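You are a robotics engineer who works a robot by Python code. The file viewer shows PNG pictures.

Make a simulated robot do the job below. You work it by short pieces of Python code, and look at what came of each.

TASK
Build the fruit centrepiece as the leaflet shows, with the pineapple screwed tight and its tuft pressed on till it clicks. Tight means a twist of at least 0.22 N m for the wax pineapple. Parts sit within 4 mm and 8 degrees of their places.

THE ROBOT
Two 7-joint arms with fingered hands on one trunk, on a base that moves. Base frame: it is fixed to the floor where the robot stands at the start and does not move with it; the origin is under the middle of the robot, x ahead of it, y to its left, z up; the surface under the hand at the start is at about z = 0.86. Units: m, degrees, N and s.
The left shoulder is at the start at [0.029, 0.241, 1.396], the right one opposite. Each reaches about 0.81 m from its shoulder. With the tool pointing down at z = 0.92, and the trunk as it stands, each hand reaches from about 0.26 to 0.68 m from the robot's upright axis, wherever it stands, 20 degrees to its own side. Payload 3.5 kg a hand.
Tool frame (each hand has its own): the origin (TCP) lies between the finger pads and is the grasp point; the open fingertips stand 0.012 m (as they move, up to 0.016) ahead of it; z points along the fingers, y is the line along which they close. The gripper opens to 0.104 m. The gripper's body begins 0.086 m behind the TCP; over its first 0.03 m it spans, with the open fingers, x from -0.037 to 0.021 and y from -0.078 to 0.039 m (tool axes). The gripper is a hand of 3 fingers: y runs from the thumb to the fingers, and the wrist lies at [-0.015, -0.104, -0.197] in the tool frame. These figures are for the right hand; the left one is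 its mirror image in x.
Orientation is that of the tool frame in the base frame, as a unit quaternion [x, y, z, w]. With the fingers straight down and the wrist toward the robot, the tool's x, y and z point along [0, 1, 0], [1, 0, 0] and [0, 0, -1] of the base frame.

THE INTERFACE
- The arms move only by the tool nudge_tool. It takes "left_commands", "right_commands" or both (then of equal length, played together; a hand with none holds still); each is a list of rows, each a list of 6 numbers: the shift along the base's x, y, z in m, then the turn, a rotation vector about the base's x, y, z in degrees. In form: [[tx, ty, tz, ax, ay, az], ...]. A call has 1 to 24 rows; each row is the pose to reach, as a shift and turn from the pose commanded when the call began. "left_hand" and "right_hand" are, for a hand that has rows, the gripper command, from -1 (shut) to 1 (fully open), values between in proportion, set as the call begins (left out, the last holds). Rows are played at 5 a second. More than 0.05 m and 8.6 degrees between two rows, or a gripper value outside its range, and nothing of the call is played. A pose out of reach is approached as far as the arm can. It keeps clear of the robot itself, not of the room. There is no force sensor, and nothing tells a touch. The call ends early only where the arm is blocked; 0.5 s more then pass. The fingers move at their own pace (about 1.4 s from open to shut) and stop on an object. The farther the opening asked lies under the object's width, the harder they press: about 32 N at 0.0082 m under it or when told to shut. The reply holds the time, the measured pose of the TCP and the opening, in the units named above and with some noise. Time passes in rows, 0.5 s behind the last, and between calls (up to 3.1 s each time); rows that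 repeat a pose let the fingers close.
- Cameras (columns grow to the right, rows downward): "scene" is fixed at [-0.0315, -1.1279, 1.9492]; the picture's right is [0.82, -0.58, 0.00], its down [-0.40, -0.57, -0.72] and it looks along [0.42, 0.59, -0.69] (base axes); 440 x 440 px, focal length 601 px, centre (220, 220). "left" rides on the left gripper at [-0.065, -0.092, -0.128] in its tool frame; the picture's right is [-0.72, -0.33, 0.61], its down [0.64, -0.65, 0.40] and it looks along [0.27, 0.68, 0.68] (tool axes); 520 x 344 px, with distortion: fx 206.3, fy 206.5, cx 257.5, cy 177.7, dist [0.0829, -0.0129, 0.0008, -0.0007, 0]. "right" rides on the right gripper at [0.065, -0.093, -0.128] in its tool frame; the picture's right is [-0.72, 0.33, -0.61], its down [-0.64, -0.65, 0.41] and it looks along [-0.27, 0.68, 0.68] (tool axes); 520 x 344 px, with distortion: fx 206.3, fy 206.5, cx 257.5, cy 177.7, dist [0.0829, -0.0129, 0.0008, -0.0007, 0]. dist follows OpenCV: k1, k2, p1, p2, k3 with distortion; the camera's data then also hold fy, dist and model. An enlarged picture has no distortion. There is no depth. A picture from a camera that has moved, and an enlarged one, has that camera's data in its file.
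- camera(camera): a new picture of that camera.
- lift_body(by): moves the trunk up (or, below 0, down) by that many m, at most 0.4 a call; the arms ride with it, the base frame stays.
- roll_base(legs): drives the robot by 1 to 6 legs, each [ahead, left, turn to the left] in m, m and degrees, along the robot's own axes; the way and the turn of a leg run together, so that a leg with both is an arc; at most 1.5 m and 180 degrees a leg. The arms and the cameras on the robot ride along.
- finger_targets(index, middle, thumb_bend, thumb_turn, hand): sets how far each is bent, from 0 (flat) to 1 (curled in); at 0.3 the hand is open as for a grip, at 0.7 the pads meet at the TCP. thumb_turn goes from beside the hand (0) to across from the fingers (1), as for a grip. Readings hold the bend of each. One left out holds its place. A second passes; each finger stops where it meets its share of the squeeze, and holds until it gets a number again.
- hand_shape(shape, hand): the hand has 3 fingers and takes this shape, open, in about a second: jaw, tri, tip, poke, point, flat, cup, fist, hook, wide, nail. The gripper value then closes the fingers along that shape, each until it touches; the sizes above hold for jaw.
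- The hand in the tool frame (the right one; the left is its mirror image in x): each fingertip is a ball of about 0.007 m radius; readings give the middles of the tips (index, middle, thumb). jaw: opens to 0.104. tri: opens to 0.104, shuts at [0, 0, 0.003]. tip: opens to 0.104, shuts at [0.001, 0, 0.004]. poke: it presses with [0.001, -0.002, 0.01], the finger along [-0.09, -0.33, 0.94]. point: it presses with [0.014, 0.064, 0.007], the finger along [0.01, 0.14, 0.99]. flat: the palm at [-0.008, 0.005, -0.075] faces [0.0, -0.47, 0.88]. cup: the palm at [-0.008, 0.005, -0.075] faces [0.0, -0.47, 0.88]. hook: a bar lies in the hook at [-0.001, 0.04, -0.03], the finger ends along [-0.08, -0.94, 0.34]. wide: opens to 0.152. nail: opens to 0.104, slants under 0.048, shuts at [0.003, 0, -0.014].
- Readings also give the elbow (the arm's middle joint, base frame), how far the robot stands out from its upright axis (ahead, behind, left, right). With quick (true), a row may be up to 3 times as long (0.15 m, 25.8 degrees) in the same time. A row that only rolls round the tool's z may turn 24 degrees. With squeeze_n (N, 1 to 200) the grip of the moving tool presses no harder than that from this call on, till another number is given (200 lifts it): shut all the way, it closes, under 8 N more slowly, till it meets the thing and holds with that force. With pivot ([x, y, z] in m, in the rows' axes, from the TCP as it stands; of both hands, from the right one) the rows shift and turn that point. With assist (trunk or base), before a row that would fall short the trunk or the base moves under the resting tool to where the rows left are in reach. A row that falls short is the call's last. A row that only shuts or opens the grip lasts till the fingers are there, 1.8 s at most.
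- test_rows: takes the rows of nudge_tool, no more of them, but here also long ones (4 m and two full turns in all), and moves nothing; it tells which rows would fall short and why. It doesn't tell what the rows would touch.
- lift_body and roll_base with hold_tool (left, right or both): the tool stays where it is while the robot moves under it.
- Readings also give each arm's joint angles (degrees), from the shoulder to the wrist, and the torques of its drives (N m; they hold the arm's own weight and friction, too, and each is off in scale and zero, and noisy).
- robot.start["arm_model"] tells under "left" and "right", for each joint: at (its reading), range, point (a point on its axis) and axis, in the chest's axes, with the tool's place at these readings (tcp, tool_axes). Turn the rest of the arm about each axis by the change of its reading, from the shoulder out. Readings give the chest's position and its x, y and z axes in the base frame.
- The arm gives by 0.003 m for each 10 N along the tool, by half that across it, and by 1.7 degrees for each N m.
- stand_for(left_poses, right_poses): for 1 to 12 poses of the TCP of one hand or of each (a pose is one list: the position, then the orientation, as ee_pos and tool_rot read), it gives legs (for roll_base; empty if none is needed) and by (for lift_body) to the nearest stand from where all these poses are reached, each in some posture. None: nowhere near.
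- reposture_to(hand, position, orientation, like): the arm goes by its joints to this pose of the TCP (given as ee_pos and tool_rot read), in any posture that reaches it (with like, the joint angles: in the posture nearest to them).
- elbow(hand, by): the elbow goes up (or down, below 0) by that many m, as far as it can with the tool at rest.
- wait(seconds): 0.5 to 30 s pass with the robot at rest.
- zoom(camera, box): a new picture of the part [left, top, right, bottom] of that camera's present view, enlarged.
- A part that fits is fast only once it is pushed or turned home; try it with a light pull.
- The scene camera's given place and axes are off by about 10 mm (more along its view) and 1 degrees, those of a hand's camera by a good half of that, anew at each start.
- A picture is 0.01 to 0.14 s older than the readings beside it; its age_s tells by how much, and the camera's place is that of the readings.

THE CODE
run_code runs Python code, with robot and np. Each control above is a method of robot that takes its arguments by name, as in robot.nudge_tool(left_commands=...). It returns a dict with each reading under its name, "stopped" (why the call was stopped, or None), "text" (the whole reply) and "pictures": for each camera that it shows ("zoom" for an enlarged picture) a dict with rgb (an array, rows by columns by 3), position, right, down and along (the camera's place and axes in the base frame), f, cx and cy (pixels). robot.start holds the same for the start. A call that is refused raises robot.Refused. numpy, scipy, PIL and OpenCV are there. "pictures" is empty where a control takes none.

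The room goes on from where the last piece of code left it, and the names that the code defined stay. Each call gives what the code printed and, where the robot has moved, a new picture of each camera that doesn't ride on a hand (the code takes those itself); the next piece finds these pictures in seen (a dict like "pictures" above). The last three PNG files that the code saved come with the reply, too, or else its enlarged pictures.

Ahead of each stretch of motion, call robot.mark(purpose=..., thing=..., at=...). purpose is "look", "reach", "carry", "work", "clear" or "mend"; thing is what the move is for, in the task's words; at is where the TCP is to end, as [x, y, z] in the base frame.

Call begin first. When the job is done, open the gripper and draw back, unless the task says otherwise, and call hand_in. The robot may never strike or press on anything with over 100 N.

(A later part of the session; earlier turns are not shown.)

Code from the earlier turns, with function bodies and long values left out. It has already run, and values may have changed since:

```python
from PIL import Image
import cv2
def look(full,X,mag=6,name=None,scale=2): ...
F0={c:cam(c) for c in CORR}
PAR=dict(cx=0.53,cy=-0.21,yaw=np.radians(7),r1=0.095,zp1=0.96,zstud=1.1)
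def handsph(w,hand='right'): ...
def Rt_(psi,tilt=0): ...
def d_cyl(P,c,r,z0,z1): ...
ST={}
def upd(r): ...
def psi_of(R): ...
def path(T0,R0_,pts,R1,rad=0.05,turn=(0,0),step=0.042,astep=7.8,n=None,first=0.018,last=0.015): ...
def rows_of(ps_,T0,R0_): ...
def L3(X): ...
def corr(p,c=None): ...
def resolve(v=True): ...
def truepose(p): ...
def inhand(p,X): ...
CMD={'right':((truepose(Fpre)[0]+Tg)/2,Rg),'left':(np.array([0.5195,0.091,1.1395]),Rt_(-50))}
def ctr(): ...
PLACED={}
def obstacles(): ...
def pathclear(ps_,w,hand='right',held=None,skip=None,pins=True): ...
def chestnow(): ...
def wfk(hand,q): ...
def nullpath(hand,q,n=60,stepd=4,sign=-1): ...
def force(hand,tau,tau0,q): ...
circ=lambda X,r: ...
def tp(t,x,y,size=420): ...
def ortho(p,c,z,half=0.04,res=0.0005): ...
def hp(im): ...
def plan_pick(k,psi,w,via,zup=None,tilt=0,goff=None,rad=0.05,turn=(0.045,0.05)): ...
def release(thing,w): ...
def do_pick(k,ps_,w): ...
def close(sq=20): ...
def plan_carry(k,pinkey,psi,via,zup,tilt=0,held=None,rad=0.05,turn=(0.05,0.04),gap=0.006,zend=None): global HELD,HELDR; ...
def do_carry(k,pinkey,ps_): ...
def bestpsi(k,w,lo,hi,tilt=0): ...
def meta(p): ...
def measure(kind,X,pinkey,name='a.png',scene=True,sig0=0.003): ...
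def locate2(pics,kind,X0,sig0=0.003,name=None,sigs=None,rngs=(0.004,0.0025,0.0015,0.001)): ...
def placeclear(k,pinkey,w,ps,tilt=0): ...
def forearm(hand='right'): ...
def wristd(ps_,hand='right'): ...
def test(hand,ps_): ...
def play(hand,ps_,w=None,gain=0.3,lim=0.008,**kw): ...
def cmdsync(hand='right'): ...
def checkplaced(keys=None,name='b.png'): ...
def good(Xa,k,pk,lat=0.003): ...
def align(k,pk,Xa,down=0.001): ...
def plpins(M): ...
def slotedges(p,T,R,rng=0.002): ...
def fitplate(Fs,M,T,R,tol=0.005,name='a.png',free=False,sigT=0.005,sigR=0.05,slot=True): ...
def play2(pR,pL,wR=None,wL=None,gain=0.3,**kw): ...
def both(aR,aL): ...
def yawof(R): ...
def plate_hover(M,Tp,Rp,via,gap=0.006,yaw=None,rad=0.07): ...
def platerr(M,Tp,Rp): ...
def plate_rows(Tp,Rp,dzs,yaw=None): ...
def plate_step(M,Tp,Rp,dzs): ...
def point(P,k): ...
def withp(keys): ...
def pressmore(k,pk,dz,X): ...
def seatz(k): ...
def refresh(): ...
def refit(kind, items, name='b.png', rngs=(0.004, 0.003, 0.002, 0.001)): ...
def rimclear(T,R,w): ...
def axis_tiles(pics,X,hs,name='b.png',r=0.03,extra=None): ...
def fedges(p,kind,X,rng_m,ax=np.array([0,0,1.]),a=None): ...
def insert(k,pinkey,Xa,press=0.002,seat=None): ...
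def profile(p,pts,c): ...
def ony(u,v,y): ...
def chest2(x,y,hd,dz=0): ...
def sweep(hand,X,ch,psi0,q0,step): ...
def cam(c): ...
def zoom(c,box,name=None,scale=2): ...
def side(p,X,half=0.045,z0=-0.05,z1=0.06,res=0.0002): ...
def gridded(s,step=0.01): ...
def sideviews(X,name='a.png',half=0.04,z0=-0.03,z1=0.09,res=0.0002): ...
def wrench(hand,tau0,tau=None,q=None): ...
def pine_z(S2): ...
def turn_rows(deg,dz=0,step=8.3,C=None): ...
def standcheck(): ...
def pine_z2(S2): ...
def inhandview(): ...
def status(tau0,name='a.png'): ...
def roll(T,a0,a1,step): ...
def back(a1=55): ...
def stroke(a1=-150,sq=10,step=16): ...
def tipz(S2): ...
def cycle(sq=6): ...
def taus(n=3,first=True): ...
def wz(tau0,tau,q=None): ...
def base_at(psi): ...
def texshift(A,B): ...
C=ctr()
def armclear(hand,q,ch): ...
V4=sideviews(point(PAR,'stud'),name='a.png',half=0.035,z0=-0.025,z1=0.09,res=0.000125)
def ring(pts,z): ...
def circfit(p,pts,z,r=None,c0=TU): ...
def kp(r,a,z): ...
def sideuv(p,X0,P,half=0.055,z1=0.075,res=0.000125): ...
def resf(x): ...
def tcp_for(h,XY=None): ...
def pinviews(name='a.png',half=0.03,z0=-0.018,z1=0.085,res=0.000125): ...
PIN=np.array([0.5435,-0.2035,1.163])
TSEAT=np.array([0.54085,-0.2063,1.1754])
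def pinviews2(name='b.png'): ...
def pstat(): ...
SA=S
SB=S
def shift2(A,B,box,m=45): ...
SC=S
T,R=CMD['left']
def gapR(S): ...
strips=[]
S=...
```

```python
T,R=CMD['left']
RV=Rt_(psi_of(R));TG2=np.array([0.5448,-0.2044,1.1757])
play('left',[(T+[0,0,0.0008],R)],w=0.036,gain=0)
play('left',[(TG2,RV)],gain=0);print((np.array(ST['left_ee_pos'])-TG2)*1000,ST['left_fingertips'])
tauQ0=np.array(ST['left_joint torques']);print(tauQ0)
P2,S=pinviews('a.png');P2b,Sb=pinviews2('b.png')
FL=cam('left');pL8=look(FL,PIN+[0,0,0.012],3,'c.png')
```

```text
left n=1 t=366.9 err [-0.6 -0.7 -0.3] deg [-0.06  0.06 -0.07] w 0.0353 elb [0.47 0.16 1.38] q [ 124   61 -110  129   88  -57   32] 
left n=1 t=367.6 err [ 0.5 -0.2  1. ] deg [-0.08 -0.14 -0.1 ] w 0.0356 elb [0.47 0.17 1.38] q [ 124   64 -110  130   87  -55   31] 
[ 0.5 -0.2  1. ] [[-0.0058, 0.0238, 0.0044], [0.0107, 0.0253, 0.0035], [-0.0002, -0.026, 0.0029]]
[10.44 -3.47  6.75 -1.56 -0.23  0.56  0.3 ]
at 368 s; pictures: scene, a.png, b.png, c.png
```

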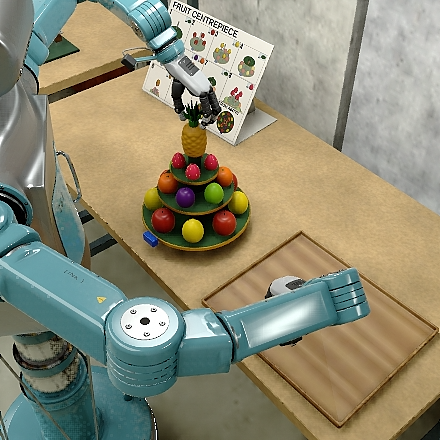

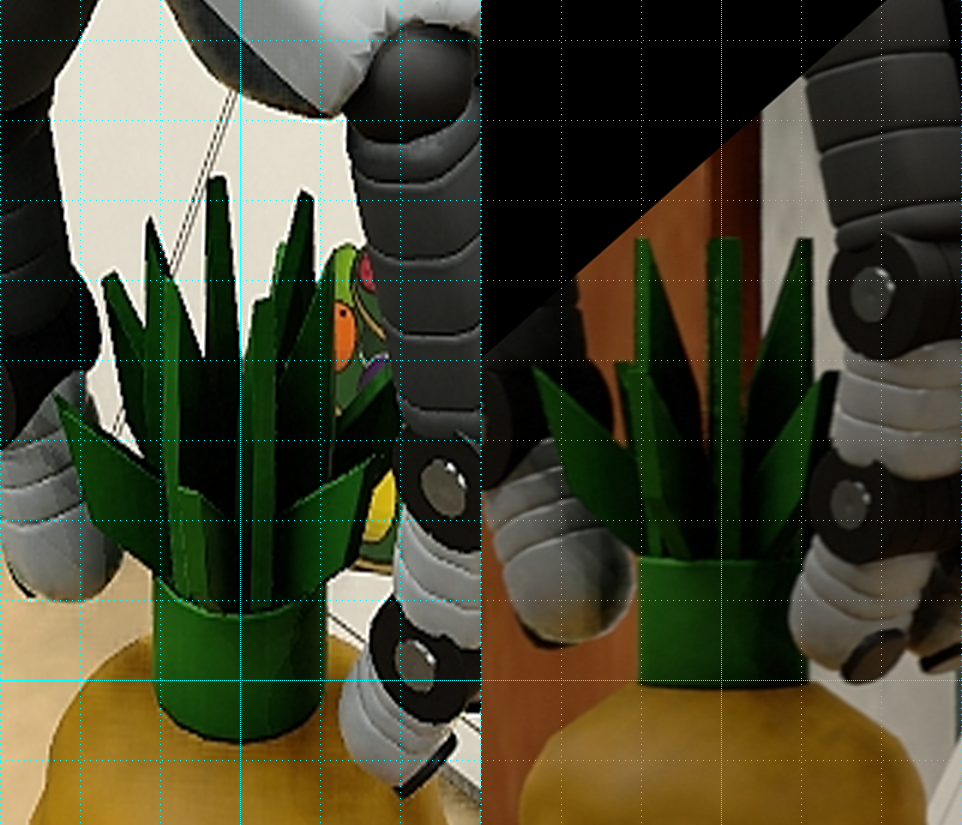

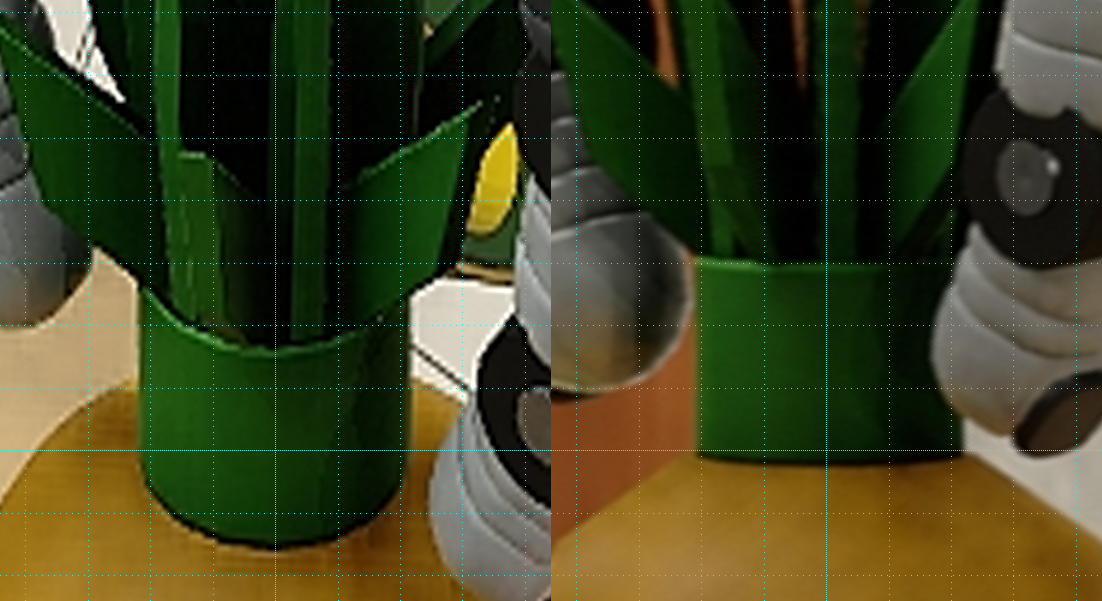

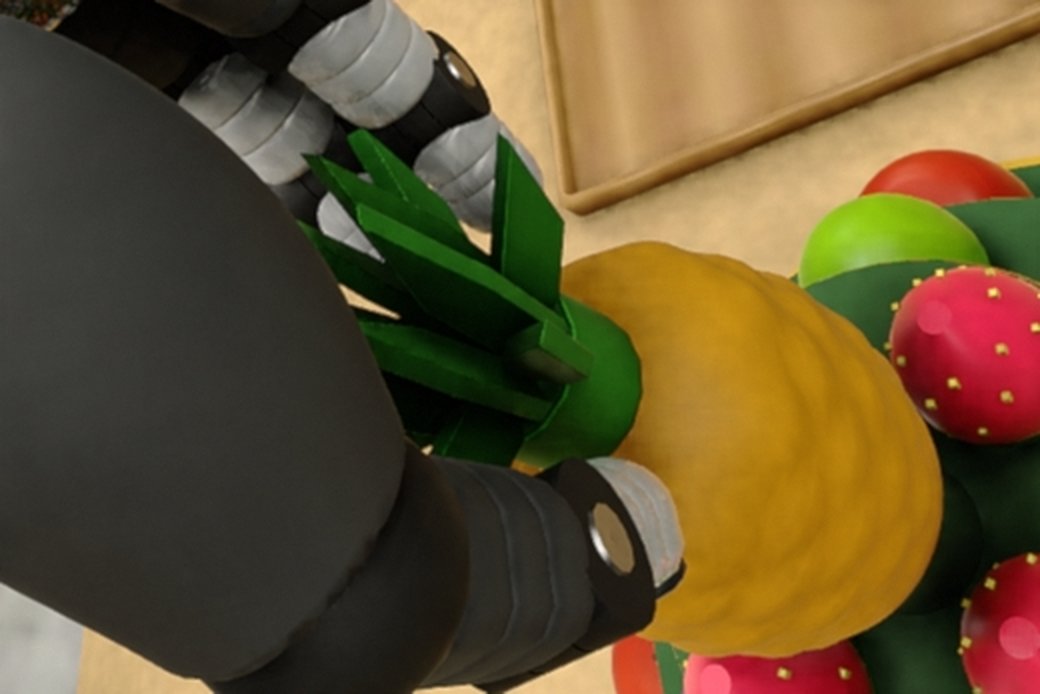

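```python
T,R=CMD['left'];T3=T+[-0.0004,0,-0.002]
play('left',[(T3,R)],w=0,squeeze_n=2,gain=0);print(ST['left_fingertips'],ST['left_grip_width'])
for i in range(3):
    w0=ST['left_grip_width']
    if w0<0.0225: break
    upd(robot.wait(seconds=0.5));print(ST['left_fingertips'],ST['left_grip_width'])
TM0=np.array(ST['left_ee_pos']);TP0=T3.copy();tauP0=np.array(ST['left_joint torques']);print(tauP0)
P2,SD=pinviews2('a.png')
```

```text
left n=1 t=368.2 err [ 0.9 -1.7  0.2] deg [ 0.05 -0.22 -0.1 ] w 0.0253 elb [0.47 0.17 1.38] q [ 124   64 -110  130   86  -55   31] 
[[-0.0058, 0.0171, 0.0038], [0.0112, 0.0187, 0.0039], [-0.0003, -0.0206, 0.0022]] 0.0253
[[-0.0057, 0.0129, 0.0039], [0.0119, 0.0108, 0.0044], [0.0001, -0.0222, 0.0022]] 0.0167
[10.06 -2.71  6.42 -1.48 -0.02  0.23  0.2 ]
at 369 s; pictures: scene, a.png
```

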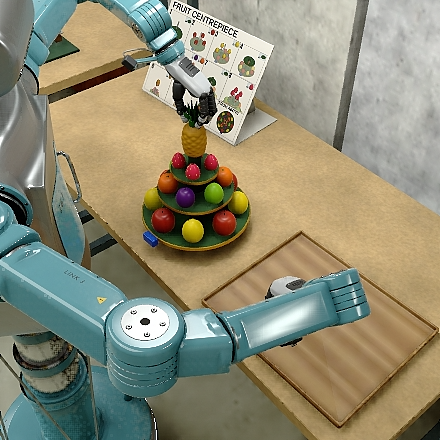

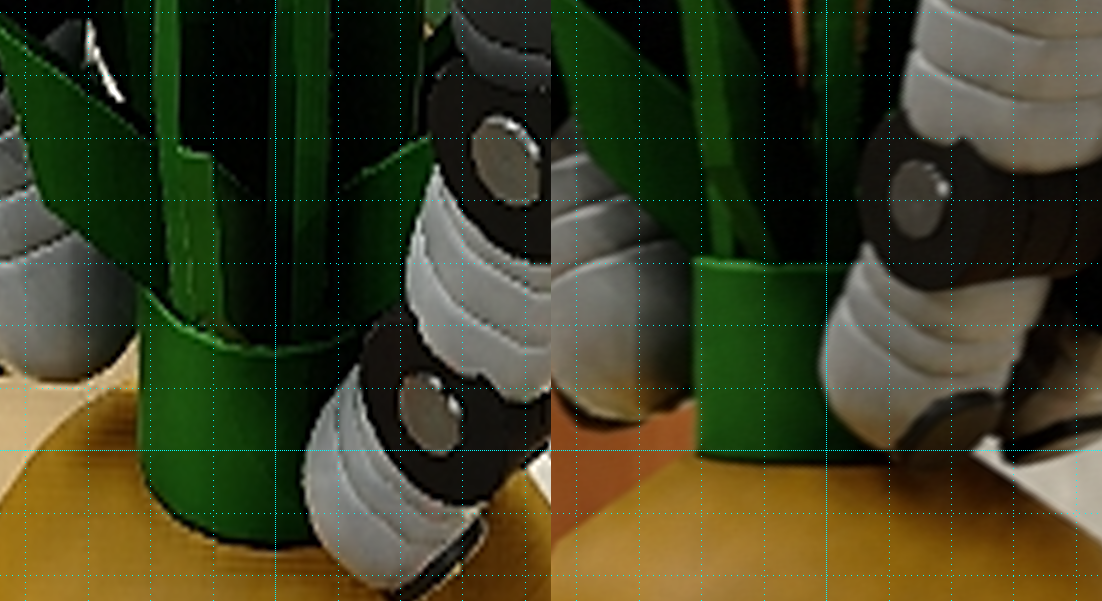

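```python
T,R=CMD['left']
robot.mark(purpose='work',thing='tuft',at=L3(T+[0,0,0.005]))
play('left',[(T+[0,0,0.0028],R),(T+[0,0,0.0055],R)],gain=0)
pstat();P2,SE=pinviews2('a.png')
print('leaf shift (right, up) mm',shift2(SD[0],SE[0],(125,200,150,240),60),shift2(SD[0],SE[0],(290,380,150,300),60))
```

```text
left n=2 t=369.7 err [ 0.5 -1.6 -0.6] deg [ 0.11  0.03 -0.21] w 0.0146 elb [0.47 0.17 1.38] q [ 124   63 -109  129   87  -55   31] 
 moved [-0.6  0.3  4.5] cmd [0.  0.  5.5] F [-1.7 -1.7 -6.2] [[-0.0057, 0.012, 0.0046], [0.0116, 0.0112, 0.0042], [-0.0007, -0.021, 0.0034]] [12.49, -2.1, 8.31, -2.86, -0.42, 0.29, 0.18]
leaf shift (right, up) mm (np.float64(0.0), np.float64(0.0), 0.98) (np.float64(0.0), np.float64(0.0), 0.98)
at 370 s; pictures: scene, a.png
```

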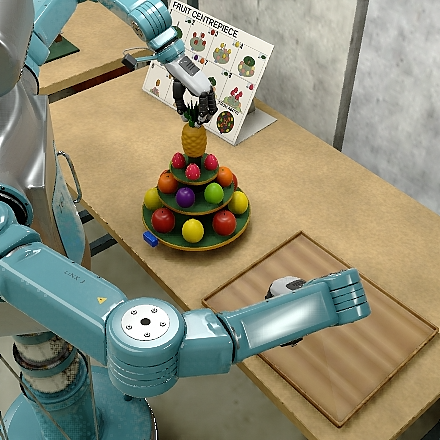

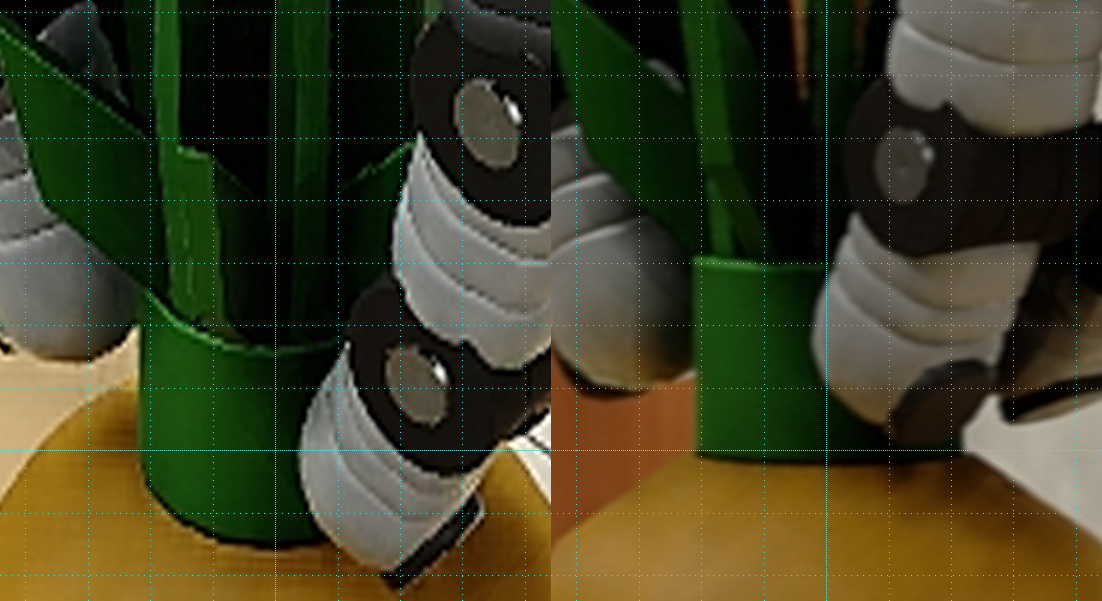

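```python
T,R=CMD['left']
robot.mark(purpose='work',thing='tuft',at=L3(T+[0,0,-0.005]))
play('left',[(T+[0,0,-dz_],R) for dz_ in (0.002,0.004,0.006,0.008,0.0095,0.011)],w=0,squeeze_n=18,gain=0,lim=0.012)
pstat();P2,SF=pinviews2('a.png')
print('leaf shift (right, up) mm',shift2(SD[0],SF[0],(125,200,150,240),60),shift2(SD[0],SF[0],(290,380,150,270),60))
```

```text
left n=6 t=371.2 err [ 0.2 -2.6  7.1] deg [-0.09 -0.61  0.01] w 0.013 elb [0.47 0.17 1.37] q [ 123   64 -109  130   86  -55   32] 
 moved [-0.9 -0.7  1.2] cmd [ 0.   0.  -5.5] F [-1.7  1.3 13.8] [[-0.0074, 0.008, 0.0035], [0.0111, 0.0101, 0.0043], [-0.0008, -0.019, 0.0033]] [5.2, -2.92, 1.92, -0.68, 0.07, -0.68, 0.2]
leaf shift (right, up) mm (np.float64(0.0), np.float64(0.0), 0.99) (np.float64(0.0), np.float64(0.0), 0.98)
at 371 s; pictures: scene, a.png
```

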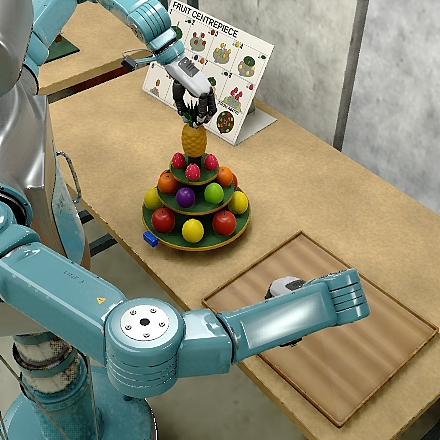

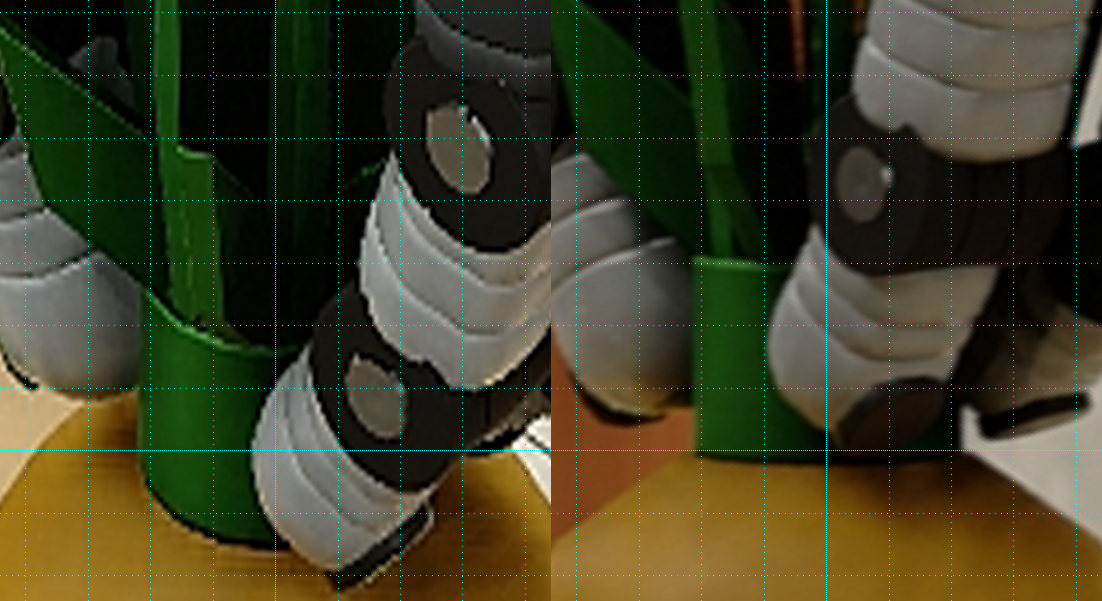

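```python
T,R=CMD['left'];Tend=np.array([0.55,0.0,1.26])
robot.mark(purpose='clear',thing='tuft',at=L3(Tend))
play('left',[(T+[0,0,0.006],R)],gain=0);pstat()
T,R=CMD['left']
play('left',[(T,R)],w=0.08,gain=0);assert ST['left_grip_width']>0.07
T,R=CMD['left']
psE=path(T,R,[np.r_[T[:2],1.275],Tend],R,rad=0.03)
A=handsph(0.08,'left');tuft=[(PIN[:2],0.011,1.163,1.18),(PIN[:2],0.024,1.18,1.202),(PIN[:2],0.014,1.2,1.22)]
print([int(1000*min((d_cyl(a+b.apply(A[:,:3]),*c)-A[:,3]).min() for c in tuft)) for a,b in psE],wristd(psE,'left').round(3));assert test('left',psE)
CMD['right']=(CMD['right'][0]+cmdsync('right'),CMD['right'][1])
r=upd(robot.nudge_tool(left_commands=rows_of(psE,T,R),right_commands=[[0,0,0,0,0,0]]*len(psE),left_hand=1,right_hand=1));CMD['left']=psE[-1]
print(r['stopped'],ST['left_ee_pos'],ST['left_grip_width'],ST['right_ee_pos'],ST['right_grip_width'])
P2,SG=pinviews2('a.png');print('leaf shift',shift2(SD[0],SG[0],(125,200,150,240),60))
pF=look(F0['scene'],np.r_[C,1.03],2.6,'b.png');FR=cam('right');pG=look(FR,np.r_[C,1.03],2.3,'c.png')
```

```text
left n=1 t=371.6 err [-0.9 -2.   1.6] deg [ 0.05 -0.22 -0.1 ] w 0.0125 elb [0.47 0.17 1.37] q [ 123   63 -109  130   86  -55   31] 
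 moved [-2.  -0.1  1.7] cmd [0.  0.  0.5] F [-3.   2.4  3.4] [[-0.0074, 0.008, 0.0035], [0.0111, 0.0101, 0.0043], [-0.0008, -0.019, 0.0033]] [9.25, -3.05, 5.92, -2.29, -0.46, 0.02, 0.21]
left n=1 t=373.4 err [ 0.1 -1.4 -0.8] deg [ 0.03 -0.11  0.01] w 0.0805 elb [0.47 0.17 1.38] q [ 123   64 -109  130   86  -55   31] 
[13, 14, 31, 42, 38, 52, 80, 107, 127, 138] [0.303 0.31  0.323 0.33  0.323 0.32  0.322 0.327 0.332 0.336]
None [0.5503, -0.0021, 1.2589] 0.0968 [0.4143, -0.689, 1.0798] 0.0976
leaf shift (np.float64(0.08), np.float64(0.0), 0.85)
at 380 s; pictures: scene, a.png, b.png, c.png
```

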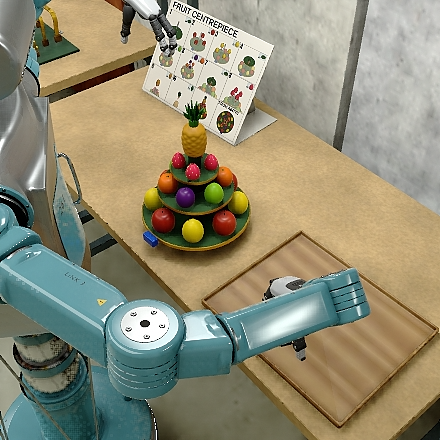

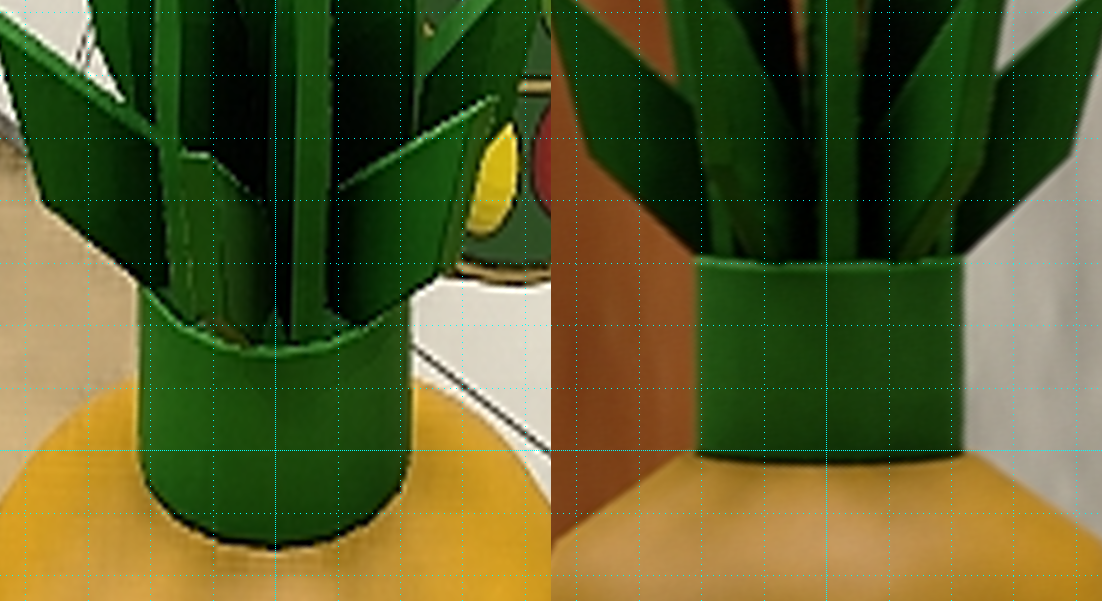

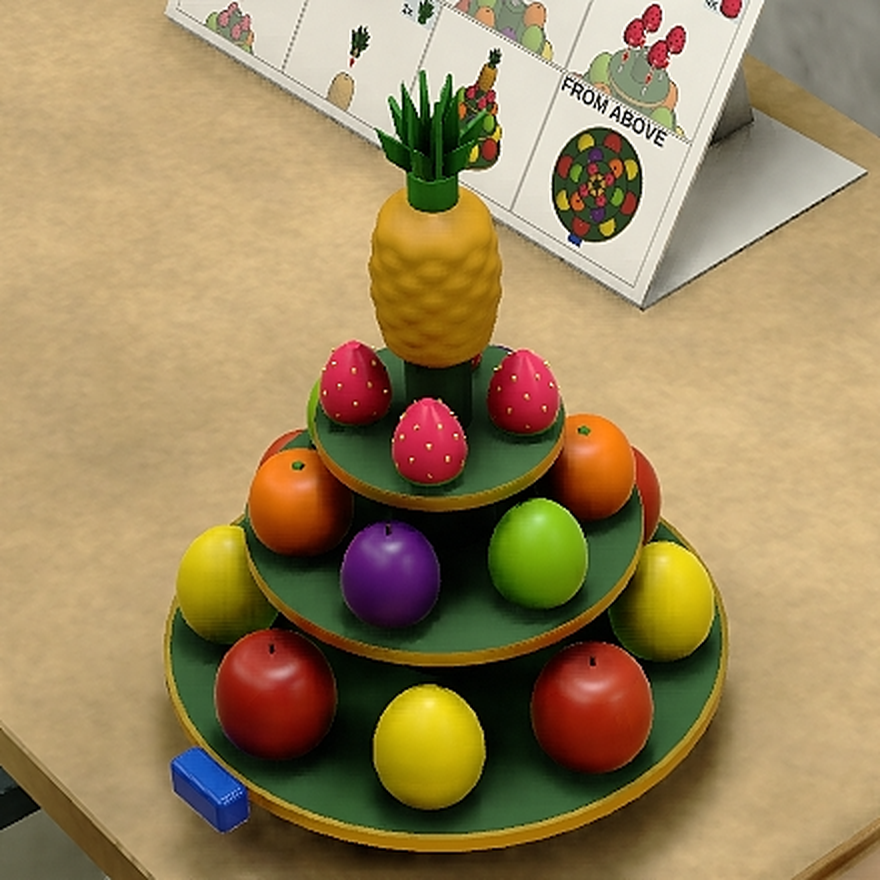

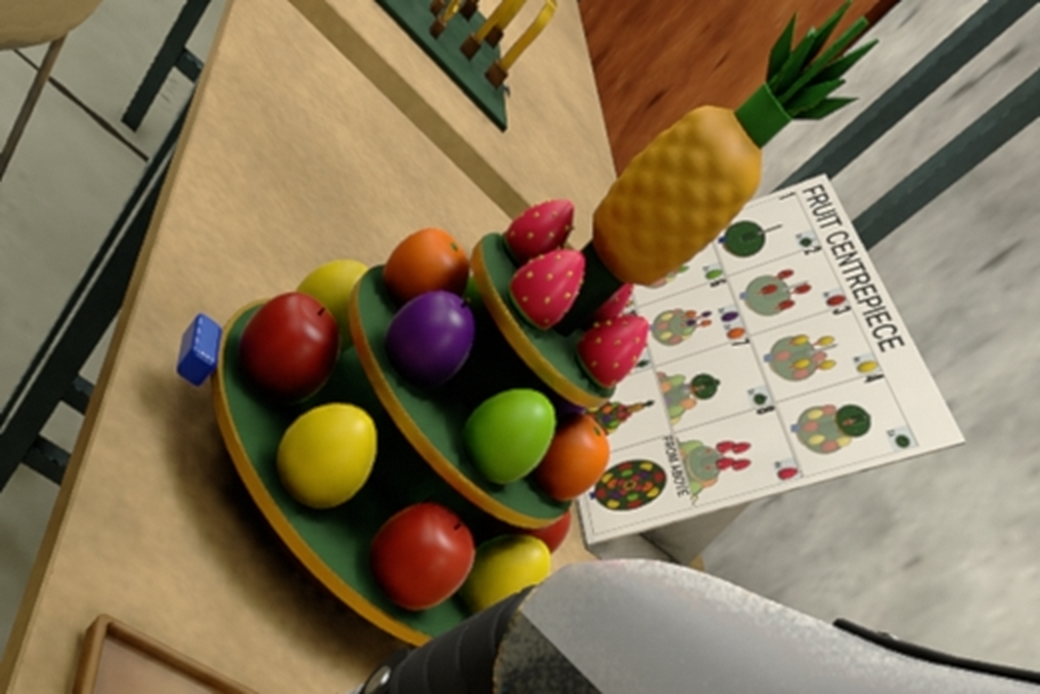

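```python
V5=sideviews(point(PAR,'stud'),name='c.png',half=0.035,z0=-0.025,z1=0.09,res=0.000125)
f=lambda S:(lambda g:cv2.GaussianBlur(g,(0,0),3)-cv2.GaussianBlur(g,(0,0),22))(S[0][0][...,:2].astype(np.float32).sum(2))
a=f(V4)[420:800,150:410];b=f(V5)[400:820,110:450];m=cv2.matchTemplate(b,a,cv2.TM_CCOEFF_NORMED);i,j=np.unravel_index(m.argmax(),m.shape)
print('pineapple turn deg',np.degrees((j-40)*0.000125/0.028).round(1),'dz mm',-(i-20)*0.125,m.max().round(2),pine_z2(V5)[0])
FL=cam('left');pH=look(FL,np.r_[C,1.0],2.2,'a.png')
for pk,(k,X) in PLACED.items(): print(pk,k,X.round(4),end='; ')
pI=zoom('scene',[186,92,246,142],'b.png')
```

```text
pineapple turn deg 0.3 dz mm 0.0 0.99 -22.46
p0 A1 [ 0.4447 -0.2154  0.9334]; p4 A2 [ 0.646  -0.1886  0.9334]; p6 A3 [ 0.5312 -0.101   0.9335]; p2 A4 [ 0.558  -0.3032  0.9337]; p5 L4 [ 0.6065 -0.1212  0.9342]; p7 L3 [ 0.4635 -0.1402  0.9343]; p1 L1 [ 0.4825 -0.2832  0.9343]; p3 L2 [ 0.6255 -0.2642  0.9343]; q0 G1 [ 0.5359 -0.1368  1.0004]; q3 G2 [ 0.5523 -0.2678  1.0003]; q4 O1 [ 0.6051 -0.2277  1.0002]; q5 P2 [ 0.5969 -0.162   1.002 ]; q2 P1 [ 0.4917 -0.2418  1.002 ]; q1 O2 [ 0.4834 -0.1763  1.0012]; r2 S3 [ 0.5744 -0.2249  1.0557]; r0 S2 [ 0.5143 -0.1783  1.0559]; r1 S1 [ 0.5207 -0.2318  1.056 ]; r3 S4 [ 0.5673 -0.172   1.0562];
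at 386 s; pictures: c.png, a.png, b.png
```

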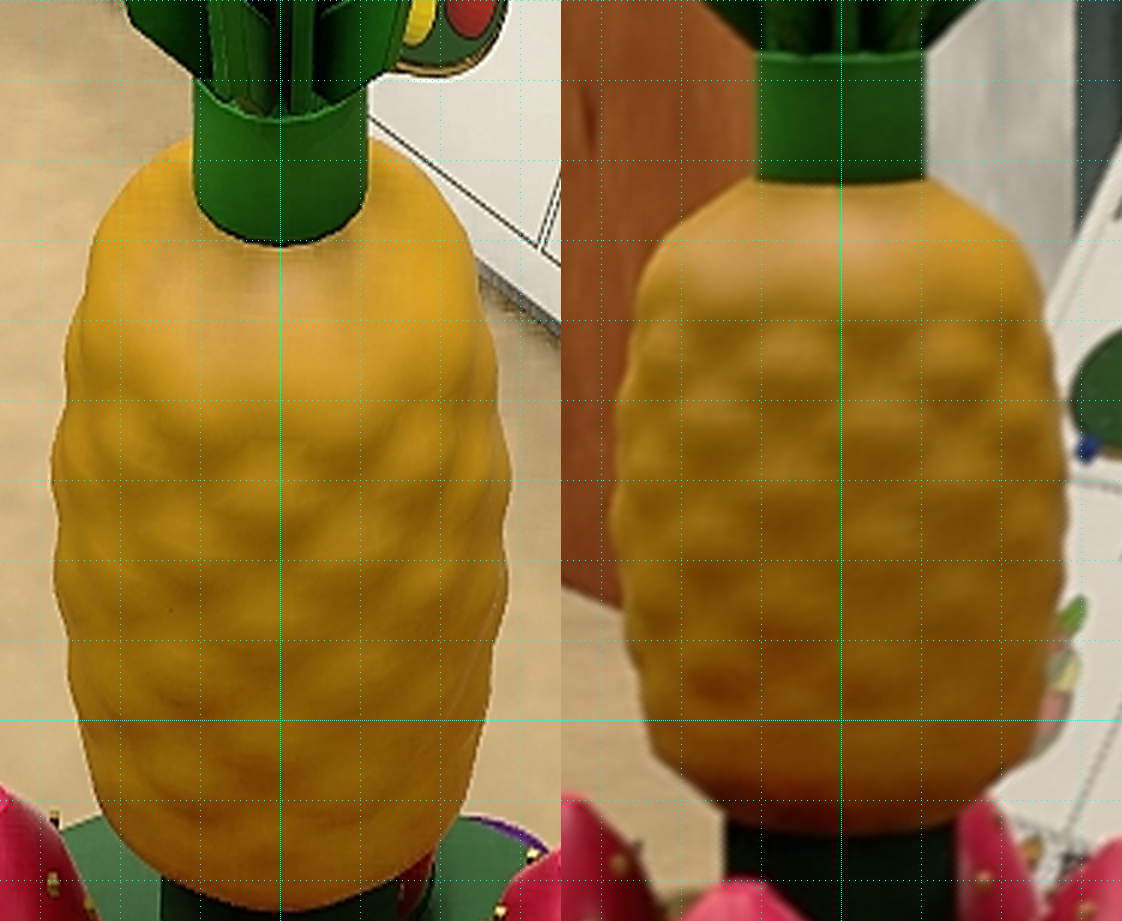

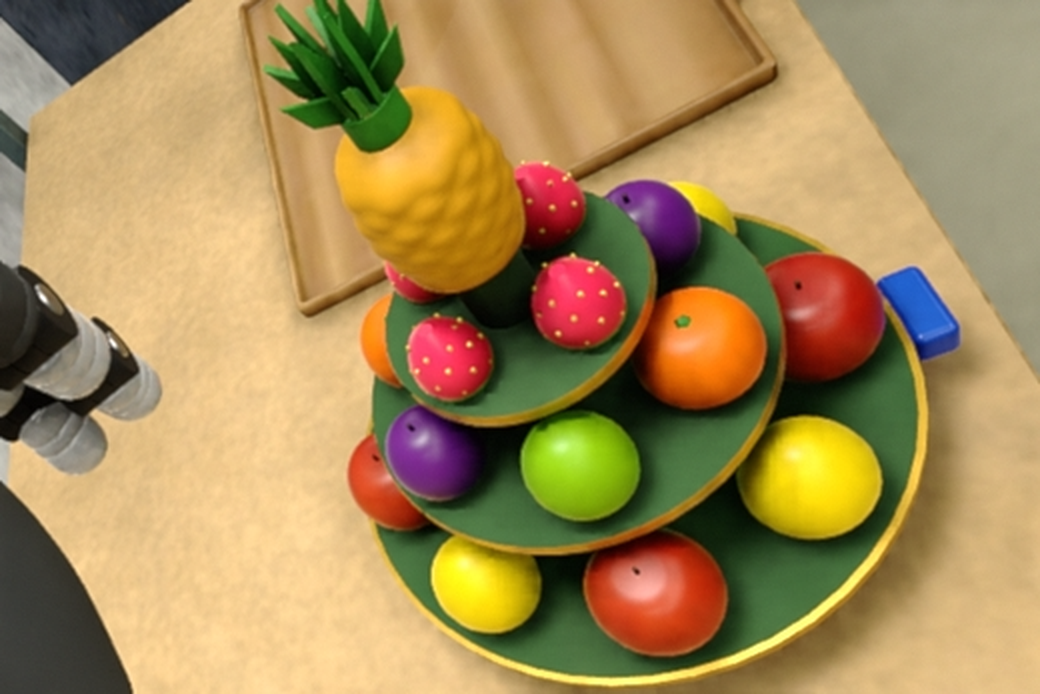

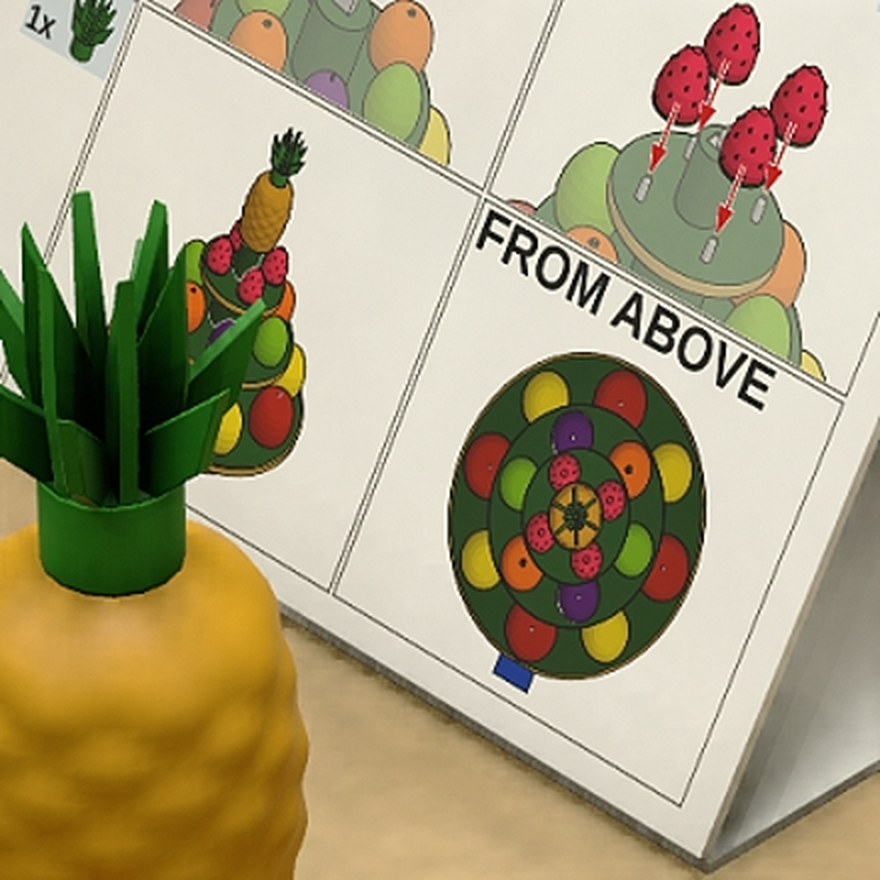

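Request:
hand_in()

```text
Handed in.
```

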